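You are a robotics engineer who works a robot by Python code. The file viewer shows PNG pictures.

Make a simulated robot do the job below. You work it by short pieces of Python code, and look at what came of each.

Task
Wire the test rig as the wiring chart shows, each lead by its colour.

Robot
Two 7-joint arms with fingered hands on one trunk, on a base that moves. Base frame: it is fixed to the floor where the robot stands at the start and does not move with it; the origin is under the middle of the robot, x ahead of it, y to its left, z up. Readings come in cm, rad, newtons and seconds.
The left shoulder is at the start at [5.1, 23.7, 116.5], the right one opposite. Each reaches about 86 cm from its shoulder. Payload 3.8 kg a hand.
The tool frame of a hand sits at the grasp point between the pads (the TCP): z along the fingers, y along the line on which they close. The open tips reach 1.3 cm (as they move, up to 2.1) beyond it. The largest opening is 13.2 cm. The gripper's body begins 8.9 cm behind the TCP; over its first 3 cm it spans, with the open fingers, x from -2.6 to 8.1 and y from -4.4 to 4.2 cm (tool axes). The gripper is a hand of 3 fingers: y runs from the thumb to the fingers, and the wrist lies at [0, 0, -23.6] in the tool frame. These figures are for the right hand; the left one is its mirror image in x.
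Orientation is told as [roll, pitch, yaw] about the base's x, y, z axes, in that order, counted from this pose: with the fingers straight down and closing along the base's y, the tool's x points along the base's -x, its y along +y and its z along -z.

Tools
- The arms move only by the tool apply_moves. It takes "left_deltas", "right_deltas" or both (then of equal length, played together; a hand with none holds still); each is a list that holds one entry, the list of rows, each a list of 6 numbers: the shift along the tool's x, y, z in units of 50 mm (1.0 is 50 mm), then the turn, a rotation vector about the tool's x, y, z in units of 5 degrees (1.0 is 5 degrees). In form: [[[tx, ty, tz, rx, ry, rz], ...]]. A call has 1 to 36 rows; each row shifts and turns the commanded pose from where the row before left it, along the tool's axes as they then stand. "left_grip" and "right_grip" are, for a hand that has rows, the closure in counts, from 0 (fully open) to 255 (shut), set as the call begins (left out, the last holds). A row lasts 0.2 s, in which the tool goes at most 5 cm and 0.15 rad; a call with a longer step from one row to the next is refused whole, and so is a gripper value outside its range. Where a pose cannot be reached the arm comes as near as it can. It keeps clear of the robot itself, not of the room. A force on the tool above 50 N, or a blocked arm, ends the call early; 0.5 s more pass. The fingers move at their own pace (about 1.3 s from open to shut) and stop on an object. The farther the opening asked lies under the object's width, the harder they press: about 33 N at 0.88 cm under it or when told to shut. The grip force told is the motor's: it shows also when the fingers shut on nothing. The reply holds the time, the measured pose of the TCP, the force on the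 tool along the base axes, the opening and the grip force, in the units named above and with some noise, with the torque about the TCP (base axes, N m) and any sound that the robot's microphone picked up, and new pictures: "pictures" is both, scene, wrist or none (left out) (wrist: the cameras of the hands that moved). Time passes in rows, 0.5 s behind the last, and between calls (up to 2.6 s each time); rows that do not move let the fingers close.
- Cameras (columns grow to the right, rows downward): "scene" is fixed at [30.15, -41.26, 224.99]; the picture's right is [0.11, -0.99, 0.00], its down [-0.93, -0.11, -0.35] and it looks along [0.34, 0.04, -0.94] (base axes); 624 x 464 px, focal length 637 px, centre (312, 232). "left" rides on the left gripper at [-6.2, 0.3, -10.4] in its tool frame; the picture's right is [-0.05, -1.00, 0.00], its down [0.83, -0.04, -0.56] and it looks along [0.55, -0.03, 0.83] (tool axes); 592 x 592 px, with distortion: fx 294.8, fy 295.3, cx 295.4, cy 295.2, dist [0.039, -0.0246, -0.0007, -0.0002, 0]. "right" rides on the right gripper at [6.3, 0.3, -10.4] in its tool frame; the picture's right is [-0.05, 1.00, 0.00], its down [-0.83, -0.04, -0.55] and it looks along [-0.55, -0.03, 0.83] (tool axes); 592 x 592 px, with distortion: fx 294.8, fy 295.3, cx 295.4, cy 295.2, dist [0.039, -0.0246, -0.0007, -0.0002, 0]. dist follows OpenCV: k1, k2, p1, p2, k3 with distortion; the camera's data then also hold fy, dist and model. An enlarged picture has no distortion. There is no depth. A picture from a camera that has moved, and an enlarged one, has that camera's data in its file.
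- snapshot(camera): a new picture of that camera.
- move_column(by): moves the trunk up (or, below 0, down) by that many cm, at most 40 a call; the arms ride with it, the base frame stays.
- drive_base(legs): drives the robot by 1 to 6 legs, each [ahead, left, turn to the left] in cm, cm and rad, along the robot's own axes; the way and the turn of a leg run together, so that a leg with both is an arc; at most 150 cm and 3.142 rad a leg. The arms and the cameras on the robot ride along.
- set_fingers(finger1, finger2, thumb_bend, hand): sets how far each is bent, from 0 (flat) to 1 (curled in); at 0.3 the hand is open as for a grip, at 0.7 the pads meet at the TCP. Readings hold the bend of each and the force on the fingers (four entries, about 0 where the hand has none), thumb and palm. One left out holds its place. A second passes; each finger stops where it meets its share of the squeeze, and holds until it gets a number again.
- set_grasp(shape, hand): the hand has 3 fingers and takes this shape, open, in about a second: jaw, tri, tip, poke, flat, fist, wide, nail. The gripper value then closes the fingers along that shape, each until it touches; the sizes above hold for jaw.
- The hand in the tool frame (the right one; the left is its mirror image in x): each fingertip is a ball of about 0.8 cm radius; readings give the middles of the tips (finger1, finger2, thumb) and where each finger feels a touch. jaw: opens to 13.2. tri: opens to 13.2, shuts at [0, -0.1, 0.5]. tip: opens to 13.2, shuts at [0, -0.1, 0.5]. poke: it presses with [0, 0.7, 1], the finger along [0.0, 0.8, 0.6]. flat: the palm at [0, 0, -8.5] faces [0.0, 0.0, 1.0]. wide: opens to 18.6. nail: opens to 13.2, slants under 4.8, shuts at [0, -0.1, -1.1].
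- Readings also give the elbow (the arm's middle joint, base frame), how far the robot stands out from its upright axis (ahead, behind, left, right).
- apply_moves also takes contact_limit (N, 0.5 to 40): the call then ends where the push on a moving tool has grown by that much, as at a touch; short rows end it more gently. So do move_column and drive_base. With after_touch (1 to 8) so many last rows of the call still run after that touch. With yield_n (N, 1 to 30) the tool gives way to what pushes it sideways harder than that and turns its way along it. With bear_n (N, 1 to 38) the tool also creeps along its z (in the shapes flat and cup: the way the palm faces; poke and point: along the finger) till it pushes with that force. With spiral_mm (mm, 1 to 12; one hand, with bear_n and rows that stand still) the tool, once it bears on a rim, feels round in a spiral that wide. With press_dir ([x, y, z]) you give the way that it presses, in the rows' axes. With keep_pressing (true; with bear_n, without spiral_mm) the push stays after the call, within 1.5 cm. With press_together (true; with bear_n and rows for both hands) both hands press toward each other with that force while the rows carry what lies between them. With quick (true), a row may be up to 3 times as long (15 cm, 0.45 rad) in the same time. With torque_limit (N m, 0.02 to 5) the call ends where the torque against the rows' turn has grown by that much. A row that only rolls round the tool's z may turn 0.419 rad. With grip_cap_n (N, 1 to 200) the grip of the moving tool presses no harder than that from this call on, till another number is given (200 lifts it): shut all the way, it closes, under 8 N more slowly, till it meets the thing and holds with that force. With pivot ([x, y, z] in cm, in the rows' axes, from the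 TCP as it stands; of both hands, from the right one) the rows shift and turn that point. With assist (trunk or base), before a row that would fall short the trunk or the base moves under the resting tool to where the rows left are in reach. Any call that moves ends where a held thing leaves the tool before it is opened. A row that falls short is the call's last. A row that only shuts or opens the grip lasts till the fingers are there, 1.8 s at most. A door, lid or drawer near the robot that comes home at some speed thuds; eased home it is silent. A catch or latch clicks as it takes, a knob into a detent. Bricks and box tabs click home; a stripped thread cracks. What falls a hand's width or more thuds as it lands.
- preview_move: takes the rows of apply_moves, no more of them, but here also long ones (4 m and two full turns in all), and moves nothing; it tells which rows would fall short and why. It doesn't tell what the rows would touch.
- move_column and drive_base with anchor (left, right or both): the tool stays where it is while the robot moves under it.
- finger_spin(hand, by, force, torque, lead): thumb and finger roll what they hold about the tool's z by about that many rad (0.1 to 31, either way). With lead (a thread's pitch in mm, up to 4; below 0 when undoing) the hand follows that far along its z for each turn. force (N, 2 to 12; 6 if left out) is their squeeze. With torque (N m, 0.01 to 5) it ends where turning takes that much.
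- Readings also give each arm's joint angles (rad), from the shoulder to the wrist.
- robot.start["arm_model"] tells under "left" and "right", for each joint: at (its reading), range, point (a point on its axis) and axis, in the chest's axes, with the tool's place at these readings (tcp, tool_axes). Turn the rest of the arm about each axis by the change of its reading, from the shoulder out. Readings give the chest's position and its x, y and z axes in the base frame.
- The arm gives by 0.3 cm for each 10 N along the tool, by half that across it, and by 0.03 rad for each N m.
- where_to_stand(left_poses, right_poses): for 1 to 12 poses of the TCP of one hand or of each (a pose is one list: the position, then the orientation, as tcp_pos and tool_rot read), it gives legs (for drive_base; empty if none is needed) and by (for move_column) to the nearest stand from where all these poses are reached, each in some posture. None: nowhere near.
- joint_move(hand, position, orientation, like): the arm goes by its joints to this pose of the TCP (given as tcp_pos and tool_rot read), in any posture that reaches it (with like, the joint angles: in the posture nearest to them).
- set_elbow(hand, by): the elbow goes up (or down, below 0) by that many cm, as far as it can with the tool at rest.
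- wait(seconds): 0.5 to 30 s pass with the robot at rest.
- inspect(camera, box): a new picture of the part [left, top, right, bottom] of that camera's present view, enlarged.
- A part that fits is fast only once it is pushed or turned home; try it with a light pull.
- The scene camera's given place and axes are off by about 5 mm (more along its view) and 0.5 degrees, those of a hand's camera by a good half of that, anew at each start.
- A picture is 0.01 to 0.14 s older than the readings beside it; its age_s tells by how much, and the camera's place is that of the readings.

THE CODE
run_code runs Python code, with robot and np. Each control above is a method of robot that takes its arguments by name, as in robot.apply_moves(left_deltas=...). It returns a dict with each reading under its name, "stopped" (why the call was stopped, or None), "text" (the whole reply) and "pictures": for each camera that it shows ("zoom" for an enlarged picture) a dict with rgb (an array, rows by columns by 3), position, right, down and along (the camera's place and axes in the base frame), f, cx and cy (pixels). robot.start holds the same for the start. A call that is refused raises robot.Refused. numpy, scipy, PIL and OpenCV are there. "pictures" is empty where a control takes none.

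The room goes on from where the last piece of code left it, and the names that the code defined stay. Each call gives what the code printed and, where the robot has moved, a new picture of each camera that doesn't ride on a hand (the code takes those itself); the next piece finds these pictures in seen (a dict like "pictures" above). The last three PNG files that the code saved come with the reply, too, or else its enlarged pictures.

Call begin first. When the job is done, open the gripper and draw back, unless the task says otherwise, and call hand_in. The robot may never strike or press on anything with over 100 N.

Request:
begin()

```text
The code runs in /workdir/runs/start0.
t: 0.0
left_tcp_pos: [37.09, 1.94, 98.78]
left_tool_rot: [0.0, 0.0, 0.0]
left_wrist_force: [0.3, 0.3, 0.1]
left_torque: [-0.04, 0.0, 0.0]
left_finger_gap: 13.18
left_grasp_force: 0.2
left_shape: jaw
left_bend: [0.3, 0.3, 0.3]
left_finger forces: [0.0, 0.1, 0.0, 0.1, 0.1, 0.0]
left_fingertips: [[-1.2, 7.43, 0.43], [1.18, 7.41, 0.55], [0.0, -7.45, 0.44]]
left_joint angles: [1.548, 0.579, -0.873, 1.974, -1.616, 1.95, 0.084]
left_elbow: [36.38, 29.79, 111.51]
right_tcp_pos: [29.59, -32.43, 116.35]
right_tool_rot: [-0.001, -0.003, 0.0]
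right_wrist_force: [-1.0, 0.3, -0.3]
right_torque: [0.01, 0.0, -0.01]
right_finger_gap: 13.19
right_grasp_force: 0.0
right_shape: jaw
right_bend: [0.3, 0.3, 0.3]
right_finger forces: [0.0, 0.1, 0.0, 0.0, 0.0, 0.0]
right_fingertips: [[1.16, 7.43, 0.47], [-1.22, 7.42, 0.53], [0.01, -7.42, 0.45]]
right_joint angles: [0.562, 2.25, 0.182, 2.075, -0.757, 1.635, 2.231]
right_elbow: [4.89, -49.06, 135.96]
trunk travel left (down, up): [-45.2, 3.0]
robot x, y, heading: [-0.2, 0.44, 0.0]
stands out: [45.8, 28.0, 36.3, 57.1]
chest position: [0.7, -0.02, 115.63]
chest axes: [[0.9672, 0.0, -0.254], [0.0, 1.0, 0.0], [0.254, 0.0, 0.9672]]
at 0 s; pictures: scene
```

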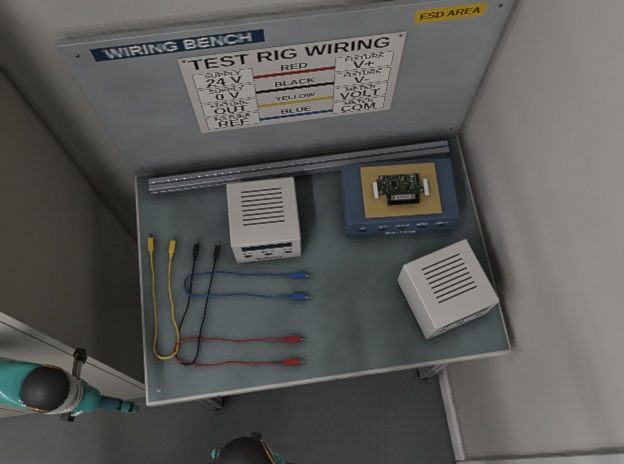

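```python
from PIL import Image
import cv2, json
def save(p,name):
    Image.fromarray(np.asarray(p['rgb']).astype(np.uint8)).save(name)
print(robot.start.keys())
print(robot.start['arm_model'])
for i,b in enumerate([[170,20,420,140],[210,160,330,280],[330,140,510,350]]):
    r=robot.inspect(camera='scene',box=b)
    p=r['pictures']['zoom']; save(p,f'z{i}.png')
    print({k:v for k,v in p.items() if k!='rgb'}, p['rgb'].shape)
```

```text
dict_keys(['stopped', 'text', 't', 'left_tcp_pos', 'left_tool_rot', 'left_wrist_force', 'left_torque', 'left_finger_gap', 'left_grasp_force', 'left_shape', 'left_bend', 'left_finger forces', 'left_fingertips', 'left_joint angles', 'left_elbow', 'right_tcp_pos', 'right_tool_rot', 'right_wrist_force', 'right_torque', 'right_finger_gap', 'right_grasp_force', 'right_shape', 'right_bend', 'right_finger forces', 'right_fingertips', 'right_joint angles', 'right_elbow', 'trunk travel left (down, up)', 'robot x, y, heading', 'stands out', 'chest position', 'chest axes', 'pictures', 'arm_model'])
{'left': {'at': [1.54863, 0.58015, -0.87197, 1.97449, -1.61705, 1.94883, 0.08447], 'range': [[-1.15192, 2.96706], [-0.40143, 2.56563], [-2.56563, 2.56563], [0.03491, 2.51327], [-2.86234, 2.86234], [-2.00713, 2.00713], [-3.00197, 3.00197]], 'point': [[2.0, 17.39, 0.0], [4.04, 23.7, 1.91], [13.33, 26.32, 2.5], [35.68, 29.78, 5.04], [36.94, 20.66, 8.88], [33.51, 1.92, 15.69], [34.91, 1.92, 10.37]], 'axis': [[0.0, -0.9553, -0.2955], [0.0222, -0.2955, 0.9551], [-0.9608, -0.2705, -0.0613], [0.1608, -0.3633, -0.9177], [0.1696, 0.9261, -0.337], [0.9638, -0.0845, 0.2527], [-0.2537, -0.0002, 0.9673]], 'slides': [False, False, False, False, False, False, False], 'tcp': [39.51, 1.93, -7.17], 'tool_axes': [[-0.9673, 0.0001, -0.2537], [0.0, 1.0, 0.0002], [0.2537, 0.0002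, -0.9673]]}, 'right': {'at': [0.56252, 2.24938, 0.18082, 2.07485, -0.7566, 1.63485, 2.23123], 'range': [[-1.15192, 2.96706], [-0.40143, 2.56563], [-2.56563, 2.56563], [0.03491, 2.51327], [-2.86234, 2.86234], [-2.00713, 2.00713], [-3.00197, 3.00197]], 'point': [[2.0, -17.39, 0.0], [3.09, -24.2, 0.3], [1.18, -31.89, 5.85], [-1.07, -49.07, 20.61], [6.58, -44.93, 25.48], [21.68, -32.54, 30.8], [23.08, -32.54, 25.48]], 'axis': [[0.0, -0.9553, 0.2955], [-0.8459, -0.1576, -0.5096], [-0.1972, -0.7953, 0.5733], [-0.6396, 0.5475, 0.5396], [0.7458, 0.612, 0.263], [-0.5929, 0.7899, -0.1567], [0.2553, -0.0002, -0.9669]], 'slides': [False, False, False, False, False, False, False], 'tcp': [27.71, -32.55, 7.95], 'tool_axes': [[-0.9669, 0.0003, -0.2553], [0.0004, 1.0, -0.0001], [0.2553, -0.0002, -0.9669]]}}
{'position': array([ 30.15, -41.26, 224.99]), 'right': array([ 0.1121, -0.9937,  0.    ]), 'down': array([-0.932 , -0.1051, -0.3468]), 'along': array([ 0.3446,  0.0389, -0.9379]), 'f': 1591.0, 'cx': 354.4, 'cy': 579.1, 'age_s': 0.094} (464, 624, 3)
{'position': array([ 30.15, -41.26, 224.99]), 'right': array([ 0.1121, -0.9937,  0.    ]), 'down': array([-0.932 , -0.1051, -0.3468]), 'along': array([ 0.3446,  0.0389, -0.9379]), 'f': 2464.7, 'cx': 474.4, 'cy': 278.4, 'age_s': 0.094} (464, 624, 3)
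{'position': array([ 30.15, -41.26, 224.99]), 'right': array([ 0.1121, -0.9937,  0.    ]), 'down': array([-0.932 , -0.1051, -0.3468]), 'along': array([ 0.3446,  0.0389, -0.9379]), 'f': 1408.4, 'cx': 73.4, 'cy': 203.3, 'age_s': 0.094} (464, 624, 3)
at 0 s; pictures: z0.png, z1.png, z2.png
```

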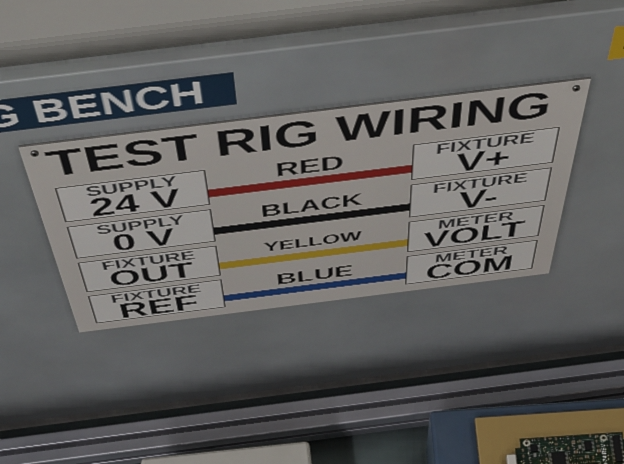

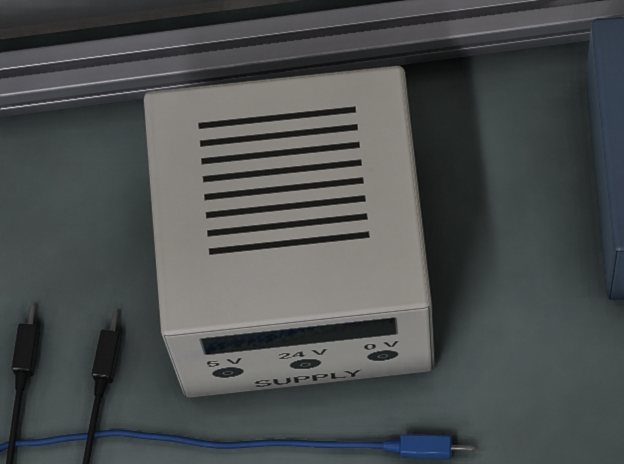

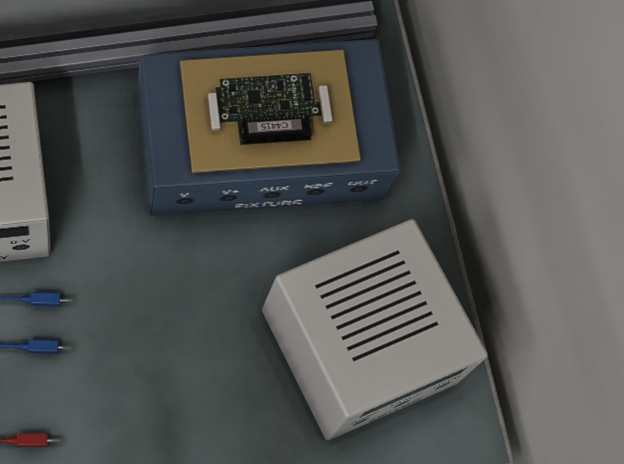

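```python
for i,b in enumerate([[135,225,325,385],[400,270,510,350],[340,195,470,250]]):
    r=robot.inspect(camera='scene',box=b)
    p=r['pictures']['zoom']; save(p,f'z{i}.png')
    print({k:v for k,v in p.items() if k!='rgb'}, p['rgb'].shape)
```

```text
{'position': array([ 30.15, -41.26, 224.99]), 'right': array([ 0.1121, -0.9937,  0.    ]), 'down': array([-0.932 , -0.1051, -0.3468]), 'along': array([ 0.3446,  0.0389, -0.9379]), 'f': 1848.5, 'cx': 549.8, 'cy': 20.3, 'age_s': 0.094} (464, 624, 3)
{'position': array([ 30.15, -41.26, 224.99]), 'right': array([ 0.1121, -0.9937,  0.    ]), 'down': array([-0.932 , -0.1051, -0.3468]), 'along': array([ 0.3446,  0.0389, -0.9379]), 'f': 3615.9, 'cx': -499.2, 'cy': -210.5, 'age_s': 0.094} (464, 624, 3)
{'position': array([ 30.15, -41.26, 224.99]), 'right': array([ 0.1121, -0.9937,  0.    ]), 'down': array([-0.932 , -0.1051, -0.3468]), 'along': array([ 0.3446,  0.0389, -0.9379]), 'f': 3059.6, 'cx': -134.4, 'cy': 277.6, 'age_s': 0.094} (464, 624, 3)
at 0 s; pictures: z0.png, z1.png, z2.png
```

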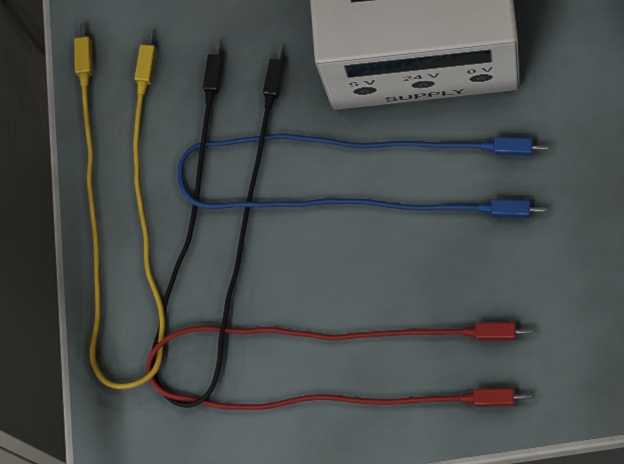

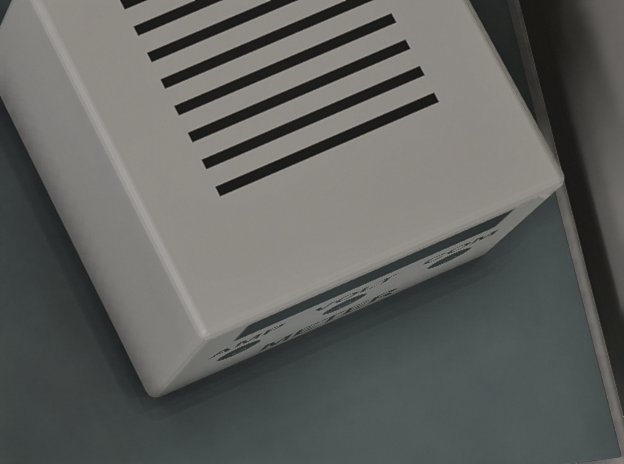

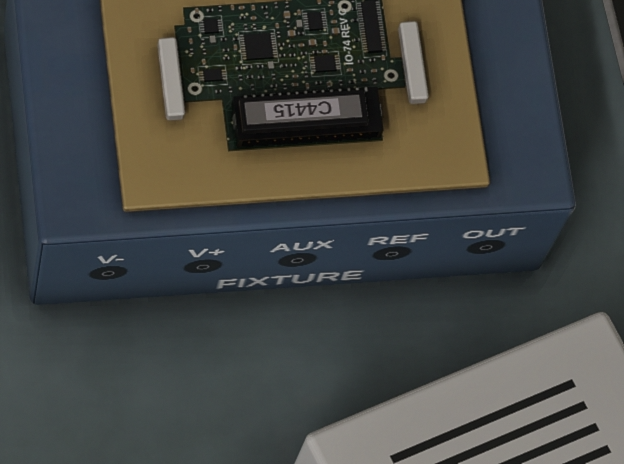

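```python
for c in ['left','right']:
    r=robot.snapshot(camera=c)
    p=r['pictures'][c]; save(p,f'{c}.png')
    print({k:v for k,v in p.items() if k!='rgb'}, p['rgb'].shape)
```

```text
{'position': array([ 43.43,   2.31, 109.04]), 'right': array([ 5.090e-02, -9.988e-01,  5.000e-04]), 'down': array([-0.8306, -0.042 ,  0.5553]), 'along': array([-0.5545, -0.0287, -0.8316]), 'f': 294.8, 'cx': 295.4, 'cy': 295.2, 'fy': 295.3, 'dist': array([ 0.039 , -0.0246, -0.0007, -0.0002,  0.    ]), 'model': 'radial', 'age_s': 0.109} (592, 592, 3)
{'position': array([ 23.2 , -32.27, 126.72]), 'right': array([5.110e-02, 9.987e-01, 5.000e-04]), 'down': array([ 0.8295, -0.0427,  0.557 ]), 'along': array([ 0.5563, -0.028 , -0.8305]), 'f': 294.8, 'cx': 295.4, 'cy': 295.2, 'fy': 295.3, 'dist': array([ 0.039 , -0.0246, -0.0007, -0.0002,  0.    ]), 'model': 'radial', 'age_s': 0.095} (592, 592, 3)
at 0 s; pictures: left.png, right.png
```

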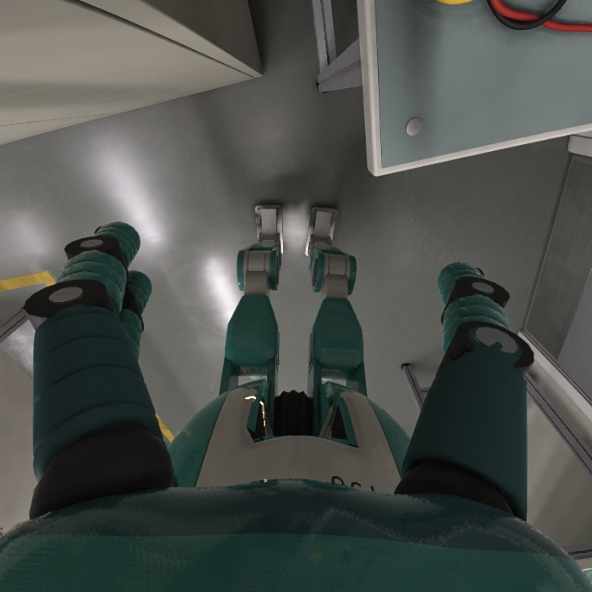

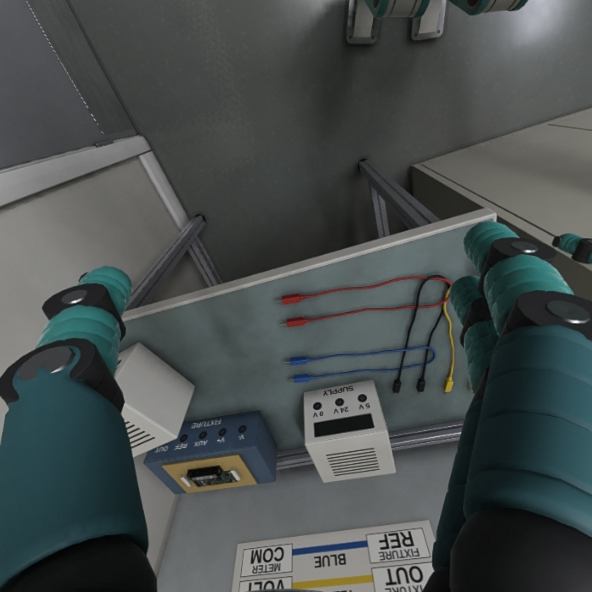

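```python
from scipy.spatial.transform import Rotation as Rot
np.set_printoptions(precision=2,suppress=True,linewidth=160)
def ray(p,u,v):
    fy=p.get('fy',p['f'])
    if p.get('dist') is not None:
        K=np.array([[p['f'],0,p['cx']],[0,fy,p['cy']],[0,0,1.]])
        x,y=cv2.undistortPoints(np.array([[[u,v]]],float),K,np.array(p['dist'],float))[0,0]
    else:
        x,y=(u-p['cx'])/p['f'],(v-p['cy'])/fy
    d=np.array(p['along'])+x*np.array(p['right'])+y*np.array(p['down'])
    return np.array(p['position'],float),d/np.linalg.norm(d)
def proj(p,P):
    q=np.array(P,float)-np.array(p['position'])
    x,y,z=q@p['right'],q@p['down'],q@p['along']
    x/=z;y/=z
    fy=p.get('fy',p['f'])
    if p.get('dist') is not None:
        k1,k2,p1,p2,k3=p['dist'];r2=x*x+y*y
        s=1+k1*r2+k2*r2*r2+k3*r2**3
        x,y=x*s+2*p1*x*y+p2*(r2+2*x*x),y*s+p1*(r2+2*y*y)+2*p2*x*y
    return np.array([p['cx']+p['f']*x,p['cy']+fy*y])
def onz(p,u,v,z):
    o,d=ray(p,u,v); return o+d*(z-o[2])/d[2]
def tri(obs):
    A=np.zeros((3,3));b=np.zeros(3);rs=[]
    for p,u,v in obs:
        o,d=ray(p,u,v);M=np.eye(3)-np.outer(d,d);A+=M;b+=M@o;rs.append((o,d))
    P=np.linalg.solve(A,b)
    return P,np.array([np.linalg.norm(np.cross(P-o,d)) for o,d in rs])
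S0=robot.snapshot(camera='scene')['pictures']['scene']
R0=robot.snapshot(camera='right')['pictures']['right']
L0=robot.snapshot(camera='left')['pictures']['left']
print('corner',tri([(S0,147,405),(R0,496,213),(L0,375,175)]))
print('red1',tri([(S0,293,361.5),(R0,291,299.5)]))
print('red2',tri([(S0,293,339),(R0,295,322)]))
print('blue1',tri([(S0,298.5,296.5),(R0,298,360)]))
print('blue2',tri([(S0,300,275),(R0,301,378)]))
print('24V',tri([(S0,268.3,254.2),(R0,339.5,402)]))
print('0V',tri([(S0,288.3,252),(R0,317.5,406)]))
print('V-',tri([(S0,362.5,231),(R0,242,429)]))
print('V+',tri([(S0,382.2,229.8),(R0,222,433)]))
for nm,uv in dict(FL=(147,405),FR=(511,351),BL=(135,175),BR=(456,135)).items(): print(nm,onz(S0,*uv,80))
```

```text
corner (array([38.69, -4.41, 84.46]), array([0.39, 0.24, 0.22]))
red1 (array([ 51.08, -34.59,  86.26]), array([0.18, 0.18]))
red2 (array([ 55.89, -34.08,  86.32]), array([0.09, 0.09]))
blue1 (array([ 65.57, -34.06,  86.04]), array([0.16, 0.16]))
blue2 (array([ 70.54, -33.75,  86.22]), array([0.22, 0.22]))
24V (array([ 73.39, -26.36,  90.06]), array([0.22, 0.22]))
0V (array([ 74.42, -30.7 ,  90.06]), array([0.24, 0.24]))
V- (array([ 81.3 , -46.78,  90.07]), array([0.19, 0.19]))
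V+ (array([ 81.99, -51.14,  90.37]), array([0.21, 0.21]))
FL [38.95 -3.66 80.  ]
FR [ 59.88 -83.34  80.  ]
BL [93.59 10.58 80.  ]
BR [113.98 -69.04  80.  ]
at 0 s; pictures: none, as the robot has not moved
```

```python
Z=[]
for i,b in enumerate([[270,280,390,440],[100,330,290,500]]):
    r=robot.inspect(camera='right',box=b)
    p=r['pictures']['zoom']; save(p,f'z{i}.png'); Z.append(p)
    print({k:v for k,v in p.items() if k!='rgb'}, p['rgb'].shape)
zt=85.3
C={nm:onz(S0,*uv,zt) for nm,uv in dict(FL=(147,405),FR=(511,351),BL=(135,175),BR=(456,135)).items()}
print(C)
d=C['FL']-C['FR'];print(np.linalg.norm(d),np.degrees(np.arctan2(-d[0],d[1])))
d=C['BL']-C['FL'];print(np.linalg.norm(d),np.degrees(np.arctan2(d[1],d[0])))
Image.fromarray(S0['rgb']).resize((1248,928),Image.LANCZOS).save('s.png')
```

```text
{'position': array([ 23.2 , -32.27, 126.72]), 'right': array([0.05, 1.  , 0.  ]), 'down': array([ 0.83, -0.04,  0.56]), 'along': array([ 0.56, -0.03, -0.83]), 'f': 1100.0, 'cx': 167.5, 'cy': 56.5, 'age_s': 0.095} (592, 592, 3)
{'position': array([ 23.2 , -32.27, 126.72]), 'right': array([0.05, 1.  , 0.  ]), 'down': array([ 0.83, -0.04,  0.56]), 'along': array([ 0.56, -0.03, -0.83]), 'f': 930.0, 'cx': 608.6, 'cy': -77.1, 'age_s': 0.095} (592, 592, 3)
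{'FL': array([38.63, -5.04, 85.3 ]), 'FR': array([ 58.79, -81.8 ,  85.3 ]), 'BL': array([91.27,  8.68, 85.3 ]), 'BR': array([110.92, -68.03,  85.3 ])}
79.36432490856286 14.721309517389988
54.40497388877869 14.608253390843144
at 0 s; pictures: z0.png, z1.png, s.png
```

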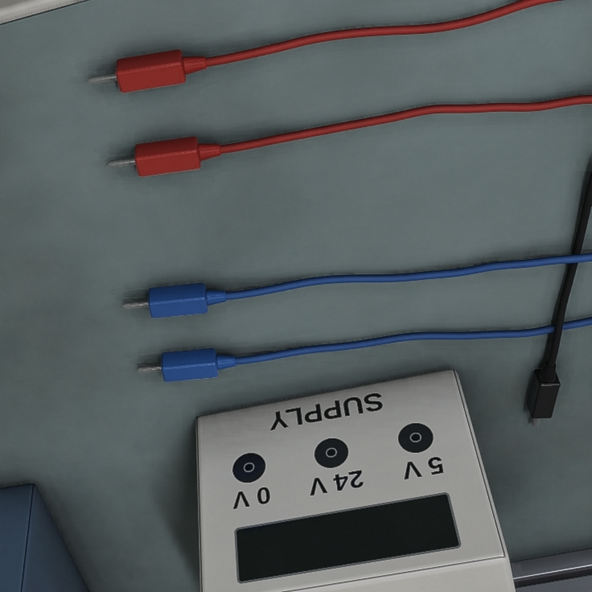

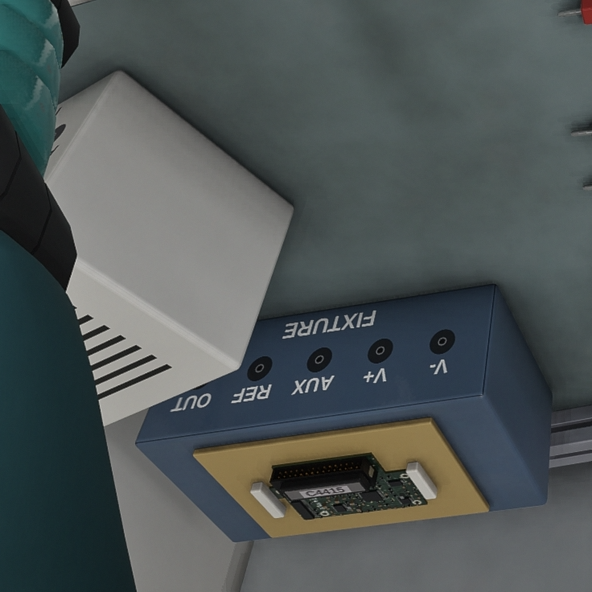

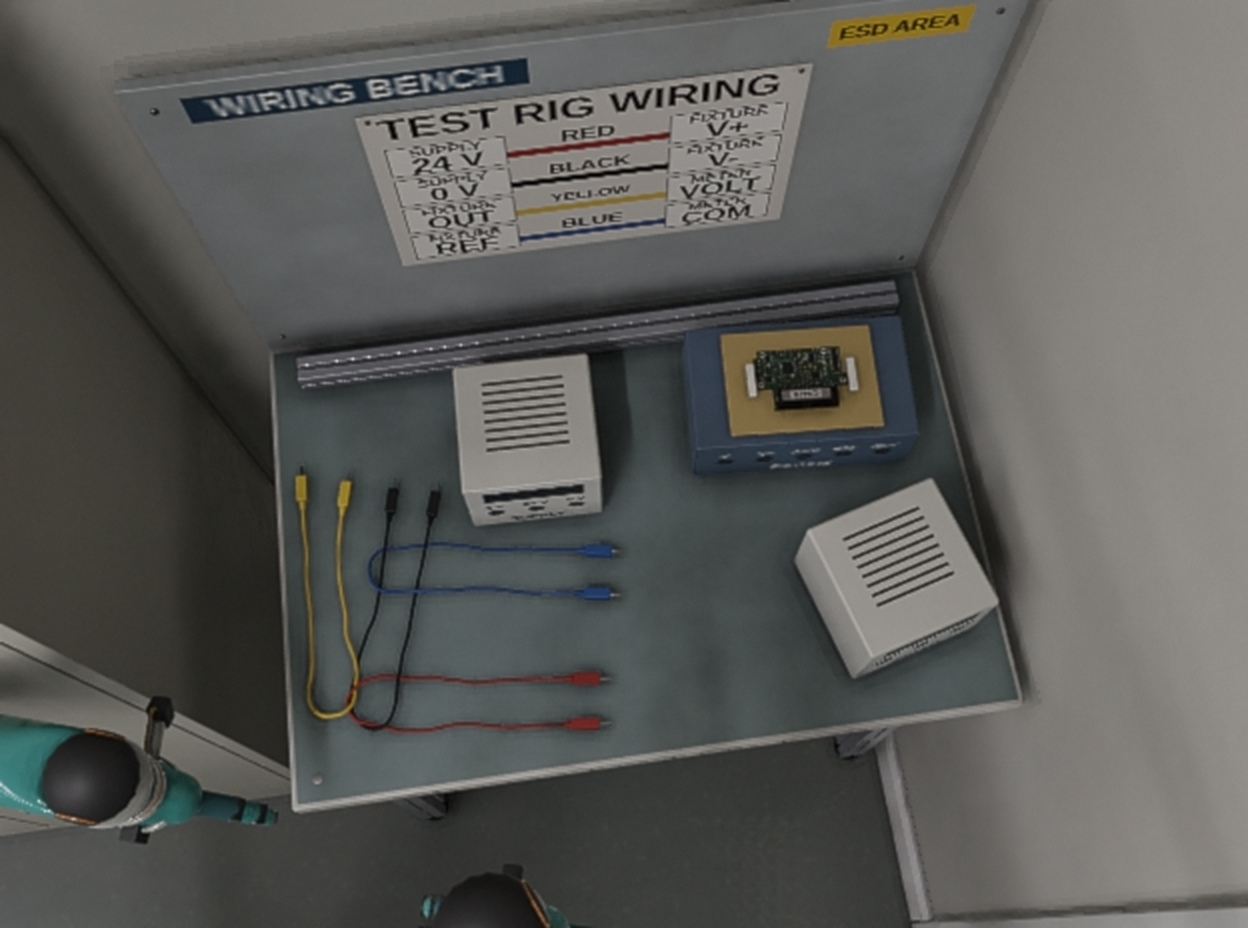

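```python
TH=np.radians(14.65); O=np.array([38.65,-4.8,0]); EA=np.array([np.cos(TH),np.sin(TH),0]); EL=np.array([-np.sin(TH),np.cos(TH),0]); EZ=np.array([0,0,1.])
def tb(P):
    q=np.array(P)-O; return np.array([q@EA,q@EL,q[2]])
def fb(a,l,z): return O+a*EA+l*EL+z*EZ
def s2(u,v): return ((u+.5)/2-.5,(v+.5)/2-.5)
def T(nm,obs):
    P,e=tri(obs); print(nm,P,tb(P),e); return P
T('meter top backleft',[(S0,*s2(809,530)),(Z[1],240,370)])
T('meter bot backleft',[(S0,*s2(795,560)),(Z[1],294,207)])
T('meter bot frontleft',[(S0,*s2(853,677)),(Z[1],120,70)])
T('fix top frontleft',[(S0,*s2(694,447)),(Z[1],484,396)])
T('fix bot frontleft',[(S0,*s2(695,472)),(Z[1],496,285)])
T('fix top frontright',[(S0,*s2(918,433)),(Z[1],136,441)])
T('sup bot fl',[(S0,*s2(475,526)),(Z[0],456,371)])
T('sup bot fr',[(S0,*s2(603,512)),(Z[0],197,416)])
T('sup top fl',[(S0,*s2(463,494)),(Z[0],504,557)])
for nm,uv in dict(mBR=(932,480),mFR=(998,603),mFL=(867,657),mBL=(809,530)).items(): print(nm,tb(onz(S0,*s2(*uv),96.5)))
print('wall base',[tb(onz(S0,*s2(*uv),0)) for uv in [(880,760),(912,920),(1240,925)]])
print('wall base R',[tb(onz(R0,*uv,0)) for uv in [(150,152),(185,215),(140,137),(0,175)]])
print('cab R',[tb(onz(R0,*uv,0)) for uv in [(410,167),(590,112),(440,218)]])
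print('cab L',[tb(onz(L0,*uv,0)) for uv in [(262,74),(0,143),(245,0)]])
print('legs',[tb(onz(R0,*uv,0)) for uv in [(362,163),(200,218)]])
print('feet',[tb(onz(L0,*uv,0)) for uv in [(268,205),(325,208)]],[onz(L0,*uv,0) for uv in [(268,205),(325,208)]])
print('robot',tb([0,0,0]))
for nm,uv in dict(y1=(301,488),y2=(345,494),k1=(392,498),k2=(433,502),b2=(600,551),b1=(597,593),r2=(586,678),r1=(586,723)).items(): print(nm,tb(onz(S0,*s2(*uv),86.2)))
```

```text
meter top backleft [ 72.11 -55.79  97.19] [ 19.48 -57.8   97.19] [0.25 0.25]
meter bot backleft [ 72.03 -55.81  85.94] [ 19.4  -57.79  85.94] [0.17 0.17]
meter bot frontleft [ 59.45 -63.09  85.9 ] [  5.38 -61.65  85.9 ] [0.09 0.09]
fix top frontleft [ 81.14 -43.21  94.08] [ 31.4  -47.91  94.08] [0.01 0.01]
fix bot frontleft [ 81.34 -43.52  85.8 ] [ 31.51 -48.25  85.8 ] [0.22 0.22]
fix top frontright [ 85.69 -67.59  93.92] [ 29.63 -72.65  93.92] [0.09 0.09]
sup bot fl [ 71.71 -19.19  86.39] [ 28.34 -22.28  86.39] [0.24 0.24]
sup bot fr [ 75.19 -33.46  86.  ] [ 28.11 -36.97  86.  ] [0.24 0.24]
sup top fl [ 71.86 -19.18  97.15] [ 28.5  -22.31  97.15] [0.14 0.14]
mBR [ 23.13 -72.22  96.5 ]
mFR [  8.97 -75.92  96.5 ]
mFL [  5.38 -61.35  96.5 ]
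mBL [ 19.51 -58.11  96.5 ]
wall base [array([  4.52, -81.03,   0.  ]), array([-21.82, -80.77,   0.  ]), array([ -30.37, -134.49,    0.  ])]
wall base R [array([-21.24, -81.75,   0.  ]), array([  4.67, -81.38,   0.  ]), array([-26.78, -82.43,   0.  ]), array([ -32.08, -144.  ,    0.  ])]
cab R [array([14.53, 13.68,  0.  ]), array([15.3 , 78.07, -0.  ]), array([39.63, 24.19,  0.  ])]
cab L [array([13.4 , 14.16,  0.  ]), array([ 13.44, 103.11,   0.  ]), array([29.46, 14.41,  0.  ])]
legs [array([ 7.22, -4.18,  0.  ]), array([  7.79, -75.82,   0.  ])]
feet [array([-23.8 ,  22.19,   0.  ]), array([-29.16,   1.8 ,   0.  ])] [array([10.01, 10.65,  0.  ]), array([  9.98, -10.43,   0.  ])]
robot [-36.18  14.42   0.  ]
y1 [35.82 -3.12 86.2 ]
y2 [34.36 -8.1  86.2 ]
k1 [ 33.1  -13.41  86.2 ]
k2 [ 31.94 -18.03  86.2 ]
b2 [ 23.41 -36.21  86.2 ]
b1 [ 18.61 -35.22  86.2 ]
r2 [  9.32 -32.73  86.2 ]
r1 [  4.49 -32.09  86.2 ]
at 0 s; pictures: none, as the robot has not moved
```

```python
AM=robot.start['arm_model']
RZ0=np.diag([-1.,1,-1])
def Rof(rpy): return Rot.from_euler('xyz',rpy).as_matrix()@RZ0
def rpyof(R): return Rot.from_matrix(R@RZ0).as_euler('xyz')
def fk(hand,q,cpos,cax):
    m=AM[hand]; R=np.eye(3); t=np.zeros(3); pts=[]; axs=[]
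    for i in range(7):
        p=np.array(m['point'][i]); a=np.array(m['axis'][i]); a=a/np.linalg.norm(a)
        pts.append(R@p+t); axs.append(R@a)
        Ri=Rot.from_rotvec(a*(q[i]-m['at'][i])).as_matrix()
        t=R@(p-Ri@p)+t; R=R@Ri
    tcp=R@np.array(m['tcp'])+t; Rt=R@np.array(m['tool_axes']).T
    C=np.array(cax).T; c=np.array(cpos)
    return C@tcp+c, C@Rt, np.array(pts)@C.T+c, np.array(axs)@C.T
st=robot.start
for h in ['left','right']:
    p,R,pts,axs=fk(h,st[h+'_joint angles'],st['chest position'],st['chest axes']); print(p,rpyof(R)); print(pts)
for i,b in enumerate([[150,320,220,375],[170,260,230,305]]):
    r=robot.inspect(camera='scene',box=b)
    p=r['pictures']['zoom']; save(p,f'z{i}.png')
r=robot.inspect(camera='right',box=[385,265,475,375]); save(r['pictures']['zoom'],'z2.png')
```

```text
[37.04  1.92 98.6 ] [ 0.  0. -0.]
[[  2.63  17.37 115.12]
 [  5.09  23.68 116.45]
 [ 14.23  26.29 114.65]
 [ 36.49  29.73 111.41]
 [ 38.68  20.61 114.79]
 [ 37.09   1.86 122.24]
 [ 37.08   1.87 116.74]]
[ 29.52 -32.57 116.3 ] [-0. -0.  0.]
[[  2.63 -17.41 115.12]
 [  3.76 -24.22 115.14]
 [  3.33 -31.91 120.99]
 [  4.9  -49.08 135.85]
 [ 13.53 -44.93 138.62]
 [ 29.48 -32.53 139.93]
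 [ 29.49 -32.54 134.43]]
at 0 s; pictures: z0.png, z1.png, z2.png
```

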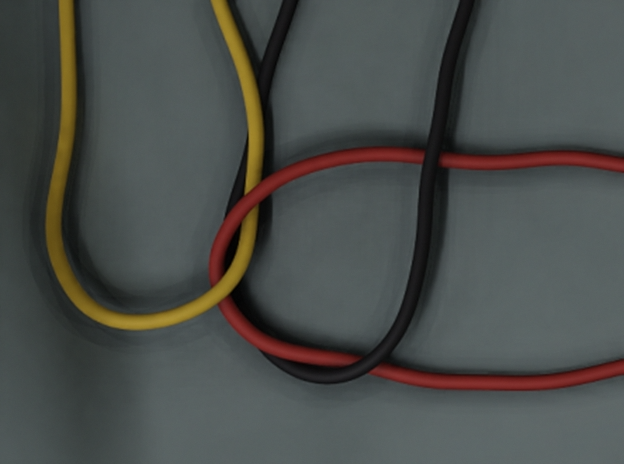

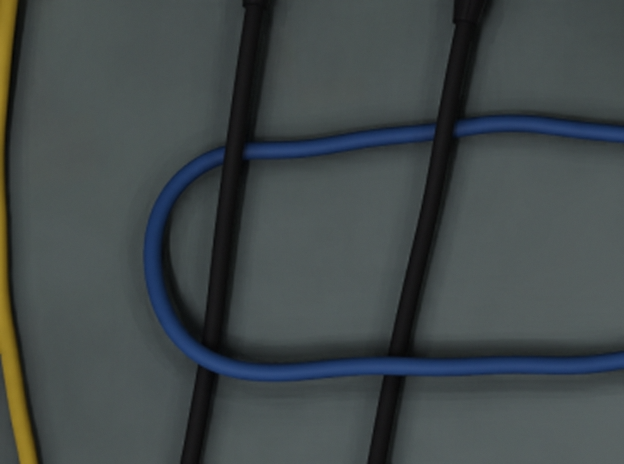

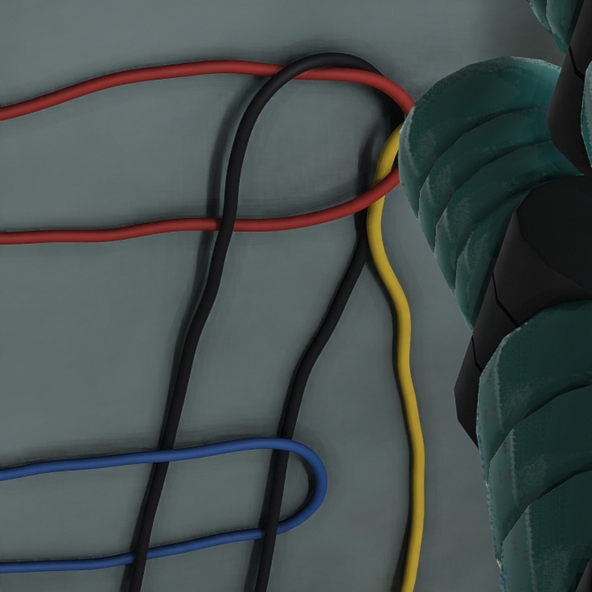

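```python
import time
from scipy.optimize import least_squares
def chest_at(a,l,hd,dz=0):
    # hd: heading in base frame (rad)
    Rz=Rot.from_euler('z',hd).as_matrix()
    c=fb(a,l,0)+Rz@np.array([0.9,0,115.63+dz]); ax=(Rz@np.array(st['chest axes']).T).T
    return c,ax
def ik(hand,P,R,c,ax,q0,wq=0.02,ez=None):
    rg=np.array(AM[hand]['range']); q0=np.clip(np.array(q0,float),rg[:,0]+.051,rg[:,1]-.051)
    def f(q):
        p,Rt,pts,_=fk(hand,q,c,ax)
        e=[(p-P),30*Rot.from_matrix(Rt@R.T).as_rotvec(),wq*(q-q0)]
        if ez is not None: e.append([0.05*(pts[3][2]-ez)])
        return np.concatenate(e)
    s=least_squares(f,q0,bounds=(rg[:,0]+.05,rg[:,1]-.05),max_nfev=60)
    p,Rt,pts,_=fk(hand,s.x,c,ax)
    return s.x,np.linalg.norm(s.fun[:6]),pts
poses={'b2':(23.4,-36.2,86.5,-84),'r1':(4.5,-32,86.5,-84),'y1':(35.8,-3.1,86.5,5),'24V':(26.5,-29.6,90,14),'V+':(29,-56,90,10),'OUT':(28,-69.3,90,10),'COM':(4.8,-73.4,90,29)}
qn=st['right_joint angles']; qf=[0.9,1.0,-0.6,1.6,1.5,-1.6,-0.5]
for stand in [(-27,-15,0),(-27,-25,14.6)]:
    c,ax=chest_at(stand[0],stand[1],np.radians(stand[2]))
    print('stand',stand)
    for nm,(a,l,z,ph) in poses.items():
        for lab,q0,ez in [('n',qn,130),('f',qf,108)]:
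            q,e,pts=ik('right',fb(a,l,z),Rof([0,0,np.radians(ph)]),c,ax,q0,ez=ez)
            print(nm,lab,q,round(e,2),'elbow',tb(pts[3]))
```

```text
stand (-27, -15, 0)
b2 n [-1.05  2.52  0.87  1.73 -0.51  0.53  2.95] 22.76 elbow [-15.03 -64.31 126.79]
b2 f [ 1.44  0.6  -1.    1.37  1.27 -1.67  0.89] 0.0 elbow [ -0.4  -54.18 107.99]
r1 n [-1.1   2.52  1.26  2.29  1.61 -0.93  1.31] 9.04 elbow [-14.61 -64.04 126.76]
r1 f [ 1.36  0.82 -1.13  2.18  1.33 -1.67  1.5 ] 0.0 elbow [ -4.78 -60.36 107.99]
y1 n [-1.1   2.52  1.4   2.12 -1.46  0.63  2.78] 42.96 elbow [-14.58 -63.86 127.15]
y1 f [ 1.91 -0.3  -1.32  0.19  1.56 -1.29 -0.78] 8.77 elbow [  0.27 -23.24 113.7 ]
24V n [-1.1   2.52  1.35  1.95 -1.37  0.87  2.4 ] 20.73 elbow [-14.58 -63.93 127.01]
24V f [ 1.51  0.35 -0.83  1.15  1.11 -1.8  -0.85] 0.0 elbow [  2.52 -46.56 108.  ]
V+ n [-1.1   2.52  1.16  1.51 -1.19  0.95  1.95] 13.31 elbow [-14.66 -64.17 126.52]
V+ f [ 1.41  0.55 -0.39  0.8   0.78 -1.83 -1.49] 0.0 elbow [ -0.32 -54.04 108.03]
OUT n [-1.1   2.52  1.02  1.26 -1.05  0.96  1.64] 12.14 elbow [-14.77 -64.38 126.18]
OUT f [ 1.65  0.67 -1.    0.2   1.33 -1.53 -1.88] 0.93 elbow [  0.62 -54.63 115.06]
COM n [ 2.26  1.51 -2.52  1.59 -1.07  0.98  1.22] 0.0 elbow [-20.23 -68.19 129.16]
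COM f [ 0.69  1.29 -0.19  1.58  1.32 -1.79 -1.82] 0.0 elbow [-24.46 -70.66 108.01]
stand (-27, -25, 14.6)
b2 n [-0.89  2.52  0.58  1.92 -0.19  0.29  2.95] 21.46 elbow [ -3.96 -69.48 129.13]
b2 f [ 1.38  0.74 -1.01  1.61  1.31 -1.67  1.23] 0.0 elbow [  6.98 -61.11 107.99]
r1 n [-1.1   2.52  1.27  2.37  1.58 -0.93  1.66] 9.57 elbow [ -2.65 -69.32 126.8 ]
r1 f [ 1.38  0.77 -1.18  2.26  1.33 -1.67  1.89] 0.0 elbow [  6.69 -61.76 107.99]
y1 n [-1.1   2.52  1.37  2.04 -1.44  0.64  2.94] 40.82 elbow [ -2.66 -69.19 127.08]
y1 f [ 1.87 -0.21 -1.21  0.19  1.44 -1.3  -0.63] 8.93 elbow [  3.59 -28.54 113.65]
24V n [-1.1   2.52  1.33  1.94 -1.36  0.91  2.64] 17.23 elbow [ -2.65 -69.24 126.97]
24V f [ 1.47  0.5  -0.89  1.36  1.22 -1.8  -0.52] 0.0 elbow [  9.18 -53.33 108.  ]
V+ n [-1.1   2.52  1.11  1.5  -1.16  1.04  2.16] 5.55 elbow [ -2.68 -69.56 126.38]
V+ f [ 1.21  0.96 -0.65  1.38  1.24 -1.79 -0.95] 0.0 elbow [  2.46 -68.59 108.  ]
OUT n [ 2.13  1.16 -2.52  1.23 -0.73  0.99  1.66] 0.0 elbow [  1.96 -67.66 128.25]
OUT f [ 1.08  1.08 -0.45  1.22  1.18 -1.8  -1.29] 0.0 elbow [ -1.21 -72.43 108.01]
COM n [-1.1   1.82  1.04  1.97 -1.42  1.18  1.67] 0.0 elbow [-22.19 -80.15 124.59]
COM f [-0.02  1.33  0.4   2.03  1.41 -1.78 -1.46] 0.0 elbow [-23.61 -80.87 108.  ]
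at 0 s; pictures: none, as the robot has not moved
```

```python
LAST={'r':robot.start}
def upd(r):
    LAST['r']=r; return r
def pose(h,r=None):
    r=r or LAST['r']; return np.array(r[h+'_tcp_pos'],float),Rof(r[h+'_tool_rot'])
def brief(h='right',r=None):
    r=r or LAST['r']
    print(f"t={r['t']:.1f} {h} tcp",np.array(r[h+'_tcp_pos']),'tb',tb(r[h+'_tcp_pos']),'rpy',np.degrees(r[h+'_tool_rot']),'F',np.array(r[h+'_wrist_force']),'gap',r[h+'_finger_gap'],'gf',r[h+'_grasp_force'],'elb',tb(r[h+'_elbow']),'q',np.array(r[h+'_joint angles']),'STOP:',r['stopped'])
def rows_to(P0,R0,P1,R1,step=3.0,rstep=0.12,nmin=1):
    rv=Rot.from_matrix(R0.T@R1).as_rotvec()
    n=max(nmin,int(np.ceil(np.linalg.norm(P1-P0)/step-1e-9)),int(np.ceil(np.linalg.norm(rv)/rstep-1e-9)))
    rows=[];R=R0.copy();dR=Rot.from_rotvec(rv/n).as_matrix()
    for i in range(n):
        rows.append(list(R.T@(P1-P0)/n/5.0)+list(np.degrees(rv/n)/5.0)); R=R@dR
    return [[float(x) for x in r] for r in rows]
def path_rows(h,wps,**k):
    P,R=pose(h); rows=[]
    for P1,R1 in wps:
        P1=P if P1 is None else np.array(P1,float); R1=R if R1 is None else R1
        rows+=rows_to(P,R,P1,R1,**k); P,R=P1,R1
    return rows
def go(h,wps,step=3.0,rstep=0.12,grip=None,nmin=1,quiet=False,**kw):
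    rows=path_rows(h,wps,step=step,rstep=rstep,nmin=nmin)
    for i in range(0,len(rows),36):
        a={h+'_deltas':[rows[i:i+36]]}
        if grip is not None: a[h+'_grip']=grip
        r=upd(robot.apply_moves(**a,**kw))
        if r['stopped']: break
    if not quiet: brief(h)
    return r
def prev(h,wps):
    rows=path_rows(h,wps,step=4.9,rstep=0.14)
    r=robot.preview_move(**{h+'_deltas':[rows[:36]]}); print(r['text']); return r
def Ry(deg,pitch=0,roll=0): return Rof([np.radians(roll),np.radians(pitch),np.radians(deg)])
c,ax=st['chest position'],st['chest axes']
Pt=np.array([38,-32,116.])
q,e,pts=ik('right',Pt,Ry(0),c,ax,[1.5,1.0,-1.2,1.8,1.5,-1.7,0.0],ez=125)
print(q,e,pts[3])
for s in np.linspace(0,1,9):
    qq=np.array(qn)*(1-s)+q*s; p,R,pts,_=fk('right',qq,c,ax); print(round(s,2),p,tb(p),pts[3],pts[5])
```

```text
[ 1.82  1.59 -0.94  1.91  2.04 -1.96 -0.69] 0.007068954982815862 [ 18.69 -51.15 127.16]
0.0 [ 29.52 -32.57 116.3 ] [-15.85 -24.56 116.3 ] [  4.9  -49.08 135.85] [ 29.48 -32.53 139.93]
0.12 [ 33.72 -21.3  121.61] [ -8.94 -14.72 121.61] [  4.65 -50.89 133.51] [ 29.38 -35.4  140.08]
0.25 [ 38.73 -16.67 133.39] [ -2.92 -11.51 133.39] [  5.21 -52.35 131.19] [ 29.75 -37.58 139.8 ]
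0.38 [ 44.96 -20.68 143.81] [  2.09 -16.96 143.81] [  6.51 -53.38 129.1 ] [ 30.62 -38.92 139.3 ]
0.5 [ 51.84 -29.02 146.24] [  6.64 -26.77 146.24] [  8.43 -53.94 127.42] [ 31.93 -39.34 138.8 ]
0.62 [ 56.84 -35.18 139.61] [  9.92 -33.99 139.61] [ 10.82 -54.   126.3 ] [ 33.52 -38.8  138.48]
0.75 [ 56.5  -35.91 128.35] [  9.41 -34.61 128.35] [ 13.47 -53.54 125.86] [ 35.2  -37.33 138.48]
0.88 [ 49.34 -33.29 118.93] [  3.13 -30.27 118.93] [ 16.17 -52.58 126.14] [ 36.76 -35.02 138.87]
1.0 [ 38.   -32.   115.99] [ -7.51 -26.15 115.99] [ 18.69 -51.15 127.16] [ 37.99 -32.   139.63]
at 0 s; pictures: none, as the robot has not moved
```

```python
qt=q.copy()
qm=np.array(qn)*.4+qt*.6; pm,Rm,_,_=fk('right',qm,c,ax)
try:
    r=upd(robot.joint_move(hand='right',position=pm.tolist(),orientation=rpyof(Rm).tolist(),like=qm.tolist())); brief()
    r=upd(robot.joint_move(hand='right',position=Pt.tolist(),orientation=[0,0,0],like=qt.tolist())); brief()
    print(r['text'])
except robot.Refused as e: print('refused',e)
```

```text
t=3.3 right tcp [ 56.17 -34.48 141.55] tb [  9.44 -33.15 141.55] rpy [ 98.78 -31.86 -83.31] F [ 0.3 -0.5  0. ] gap 13.2 gf 0.0 elb [-42.96 -36.89 132.55] q [ 0.51  2.12  0.13  1.92  0.66 -0.32  0.95] STOP: None
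t=6.9 right tcp [ 38.07 -31.99 115.93] tb [ -7.44 -26.16 115.93] rpy [-0.11  0.11 -0.06] F [ 0.3  0.4 -0.7] gap 13.2 gf 0.0 elb [-30.86 -39.85 127.21] q [ 1.82  1.58 -0.94  1.91  2.04 -1.95 -0.69] STOP: None
t: 6.9
left_tcp_pos: [37.1, 1.91, 98.75]
left_tool_rot: [0.0, 0.0, -0.002]
left_wrist_force: [-0.3, -0.1, -0.1]
left_torque: [-0.01, -0.02, 0.01]
left_finger_gap: 13.18
left_grasp_force: 0.0
left_shape: jaw
left_bend: [0.3, 0.3, 0.3]
left_finger forces: [0.0, 0.0, 0.0, 0.1, 0.0, 0.0]
left_fingertips: [[-1.2, 7.43, 0.43], [1.18, 7.41, 0.55], [0.0, -7.45, 0.44]]
left_joint angles: [1.543, 0.578, -0.873, 1.972, -1.621, 1.948, 0.08]
left_elbow: [36.37, 29.82, 111.75]
right_tcp_pos: [38.07, -31.99, 115.93]
right_tool_rot: [-0.002, 0.002, -0.001]
right_wrist_force: [0.3, 0.4, -0.7]
right_torque: [-0.03, 0.04, 0.0]
right_finger_gap: 13.2
right_grasp_force: 0.0
right_shape: jaw
right_bend: [0.3, 0.3, 0.3]
right_finger forces: [0.0, 0.0, 0.0, 0.0, 0.1, 0.0]
right_fingertips: [[1.16, 7.43, 0.47], [-1.22, 7.42, 0.53], [0.01, -7.42, 0.45]]
right_joint angles: [1.819, 1.585, -0.939, 1.909, 2.035, -1.953, -0.691]
right_elbow: [18.87, -51.16, 127.21]
trunk travel left (down, up): [-45.2, 3.0]
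robot x, y, heading: [-0.19, 0.44, 0.0]
stands out: [45.8, 28.0, 36.3, 58.0]
chest position: [0.71, -0.03, 115.81]
chest axes: [[0.9681, -0.0001, -0.2506], [0.0001, 1.0, 0.0], [0.2506, 0.0, 0.9681]]
at 7 s; pictures: scene
```

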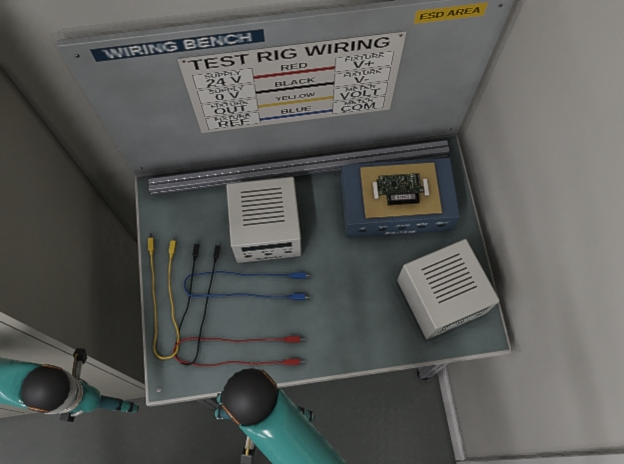

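```python
r=upd(robot.drive_base(legs=[[0,-24,0]])); brief('left'); brief('right'); print(r['robot x, y, heading'])
B=np.array([r['robot x, y, heading'][0],r['robot x, y, heading'][1],0])
wl=[(B+[36,20,104],Ry(35)),(B+[29,39,102],Ry(80)),(B+[18,49,100],Ry(110))]
prev('left',wl)
```

```text
t=9.6 left tcp [ 37.19 -21.13  98.75] tb [ -5.54 -15.43  98.75] rpy [0. 0. 0.] F [0.2 0.5 0.4] gap 13.18 gf 0.0 elb [  0.52  11.55 111.83] q [ 1.54  0.58 -0.87  1.97 -1.62  1.95  0.08] STOP: None
t=9.6 right tcp [ 37.99 -55.05 116.1 ] tb [-13.35 -48.45 116.1 ] rpy [-0.11 -0.06 -0.17] F [-0.7  0.  -0.1] gap 13.2 gf 0.1 elb [-36.8  -62.08 127.23] q [ 1.83  1.59 -0.96  1.91  2.04 -1.94 -0.7 ] STOP: None
[-0.35, -23.27, 0.001]
left hand would fall short: row 15 (row 15: joint 2 at its end (1 is at the shoulder); short by 1.1 cm and 0.035 rad; another posture of the arm reaches the last pose; with assist the robot looks for a place from which the rows are in reach)
left fingertips at the last pose, as now bent (base frame): [[10.2, 24.3, 99.5], [11.0, 22.1, 99.5], [24.6, 28.3, 99.6]]
at 10 s; pictures: scene
```

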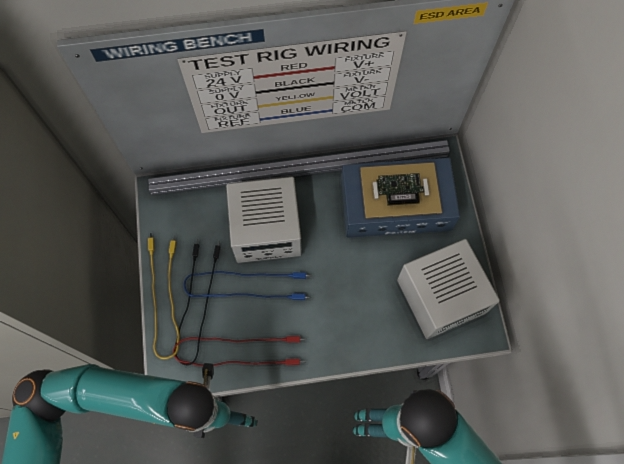

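```python
wl=[(B+[36,20,102],Ry(35)),(B+[29,39,98],Ry(80)),(B+[22,45,92],Ry(100))]
r=prev('left',wl)
if 'short' not in r['text']:
    go('left',wl,grip=200)
    print(LAST['r']['stands out'])
```

```text
every row is in reach
left fingertips at the last pose, as now bent (base frame): [[14.1, 21.6, 91.5], [14.5, 19.2, 91.5], [29.0, 23.0, 91.6]]
t=13.6 left tcp [21.61 21.67 91.94] tb [-9.79 29.92 91.94] rpy [-0.06  0.17 99.81] F [ 0.9 -0.3  0.3] gap 2.88 gf 0.0 elb [-30.99  41.35 133.84] q [ 1.03  2.36 -1.3   2.44 -1.37  0.9   0.53] STOP: None
[43.1, 28.0, 57.6, 58.0]
at 14 s; pictures: scene
```

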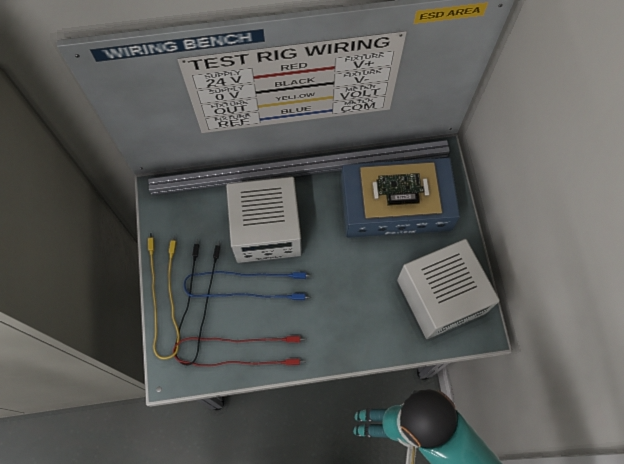

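```python
wl=[(B+[18,45,80],Ry(100)),(B+[12,44,72],Ry(100))]
r=prev('left',wl)
if 'short' not in r['text']:
    go('left',wl)
wr=[(B+[42,-12,108],Ry(12))]
r=prev('right',wr)
if 'short' not in r['text']:
    go('right',wr)
print(LAST['r']['stands out'],LAST['r']['chest position'],LAST['r']['chest axes'])
```

```text
every row is in reach
left fingertips at the last pose, as now bent (base frame): [[9.2, 21.6, 71.5], [9.6, 19.2, 71.5], [13.8, 21.2, 71.6]]
t=15.8 left tcp [11.88 20.83 71.94] tb [-19.42  31.57  71.94] rpy [ -0.11   0.06 100.27] F [-0.6  0.1  1. ] gap 2.88 gf 0.1 elb [-21.54  43.99 122.71] q [ 0.65  1.89 -1.7   2.36 -2.64  0.53  1.46] STOP: None
every row is in reach
right fingertips at the last pose, as now bent (base frame): [[38.9, -28.3, 107.5], [41.2, -27.8, 107.5], [43.2, -42.6, 107.6]]
t=18.0 right tcp [ 41.67 -35.26 107.86] tb [ -4.78 -30.23 107.86] rpy [ 0.    0.11 11.8 ] F [-0.4  0.1 -0.3] gap 13.2 gf 0.0 elb [-20.92 -54.5  125.2 ] q [ 1.86  1.03 -1.08  1.9   1.87 -1.77 -0.44] STOP: None
[46.1, 28.0, 62.6, 46.1] [0.56, -23.16, 115.9] [[0.9684, 0.0001, -0.2493], [0.0, 1.0, 0.0003], [0.2493, -0.0003, 0.9684]]
at 18 s; pictures: scene
```

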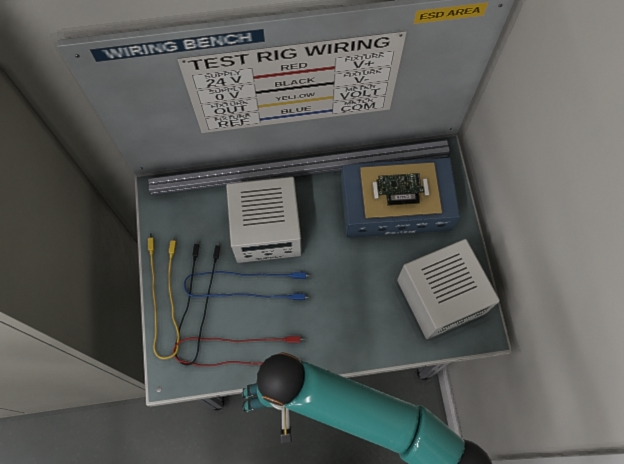

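```python
def drive_to(a,l,hd_deg,**kw):
    x,y,h=LAST['r']['robot x, y, heading']; T=fb(a,l,0); d=T[:2]-[x,y]
    ah=d@[np.cos(h),np.sin(h)]; le=d@[-np.sin(h),np.cos(h)]; dt=np.radians(hd_deg)-h
    legs=[[float(ah),float(le),0.]]
    if abs(dt)>0.01: legs.append([0.,0.,float(dt)])
    r=upd(robot.drive_base(legs=legs,**kw)); x,y,h=r['robot x, y, heading']; print('base',tb([x,y,0]),np.degrees(h),r['stopped']); brief('right'); brief('left')
def snap(cam='right',name=None,rot=True):
    r=upd(robot.snapshot(camera=cam)); p=r['pictures'][cam]
    if name: save(p,name)
    return p
def zoom(cam,box,name=None):
    r=robot.inspect(camera=cam,box=[int(round(x)) for x in box]); p=r['pictures']['zoom']
    if name: save(p,name)
    return p
drive_to(-26,-18,10)
r=upd(robot.set_grasp(shape='nail',hand='right')); print(r['right_fingertips'],r['right_finger_gap'])
r=robot.snapshot(camera='right'); print(r.keys()); save(r['pictures']['right'],'r.png')
```

```text
base [-25.81 -17.7    0.  ] 9.740282517223996 None
t=20.4 right tcp [ 61.34 -33.39 107.77] tb [ 14.72 -33.4  107.77] rpy [ 0.    0.17 21.6 ] F [ 0.2  0.  -1. ] gap 13.2 gf 0.1 elb [  2.83 -60.18 125.06] q [ 1.86  1.03 -1.07  1.9   1.87 -1.77 -0.44] STOP: None
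t=20.4 left tcp [22.49 16.68 71.87] tb [-10.2   24.87  71.87] rpy [ -0.17   0.   110.07] F [ 1.1 -0.5  0.8] gap 2.88 gf 0.0 elb [-14.13  37.12 122.82] q [ 0.65  1.9  -1.7   2.37 -2.64  0.53  1.45] STOP: None
[[1.16, 7.43, 0.47], [-1.22, 7.42, 0.53], [0.01, -7.42, 0.45]] 13.2
dict_keys(['stopped', 'text', 'taken', 'pictures'])
at 21 s; pictures: scene, r.png
```

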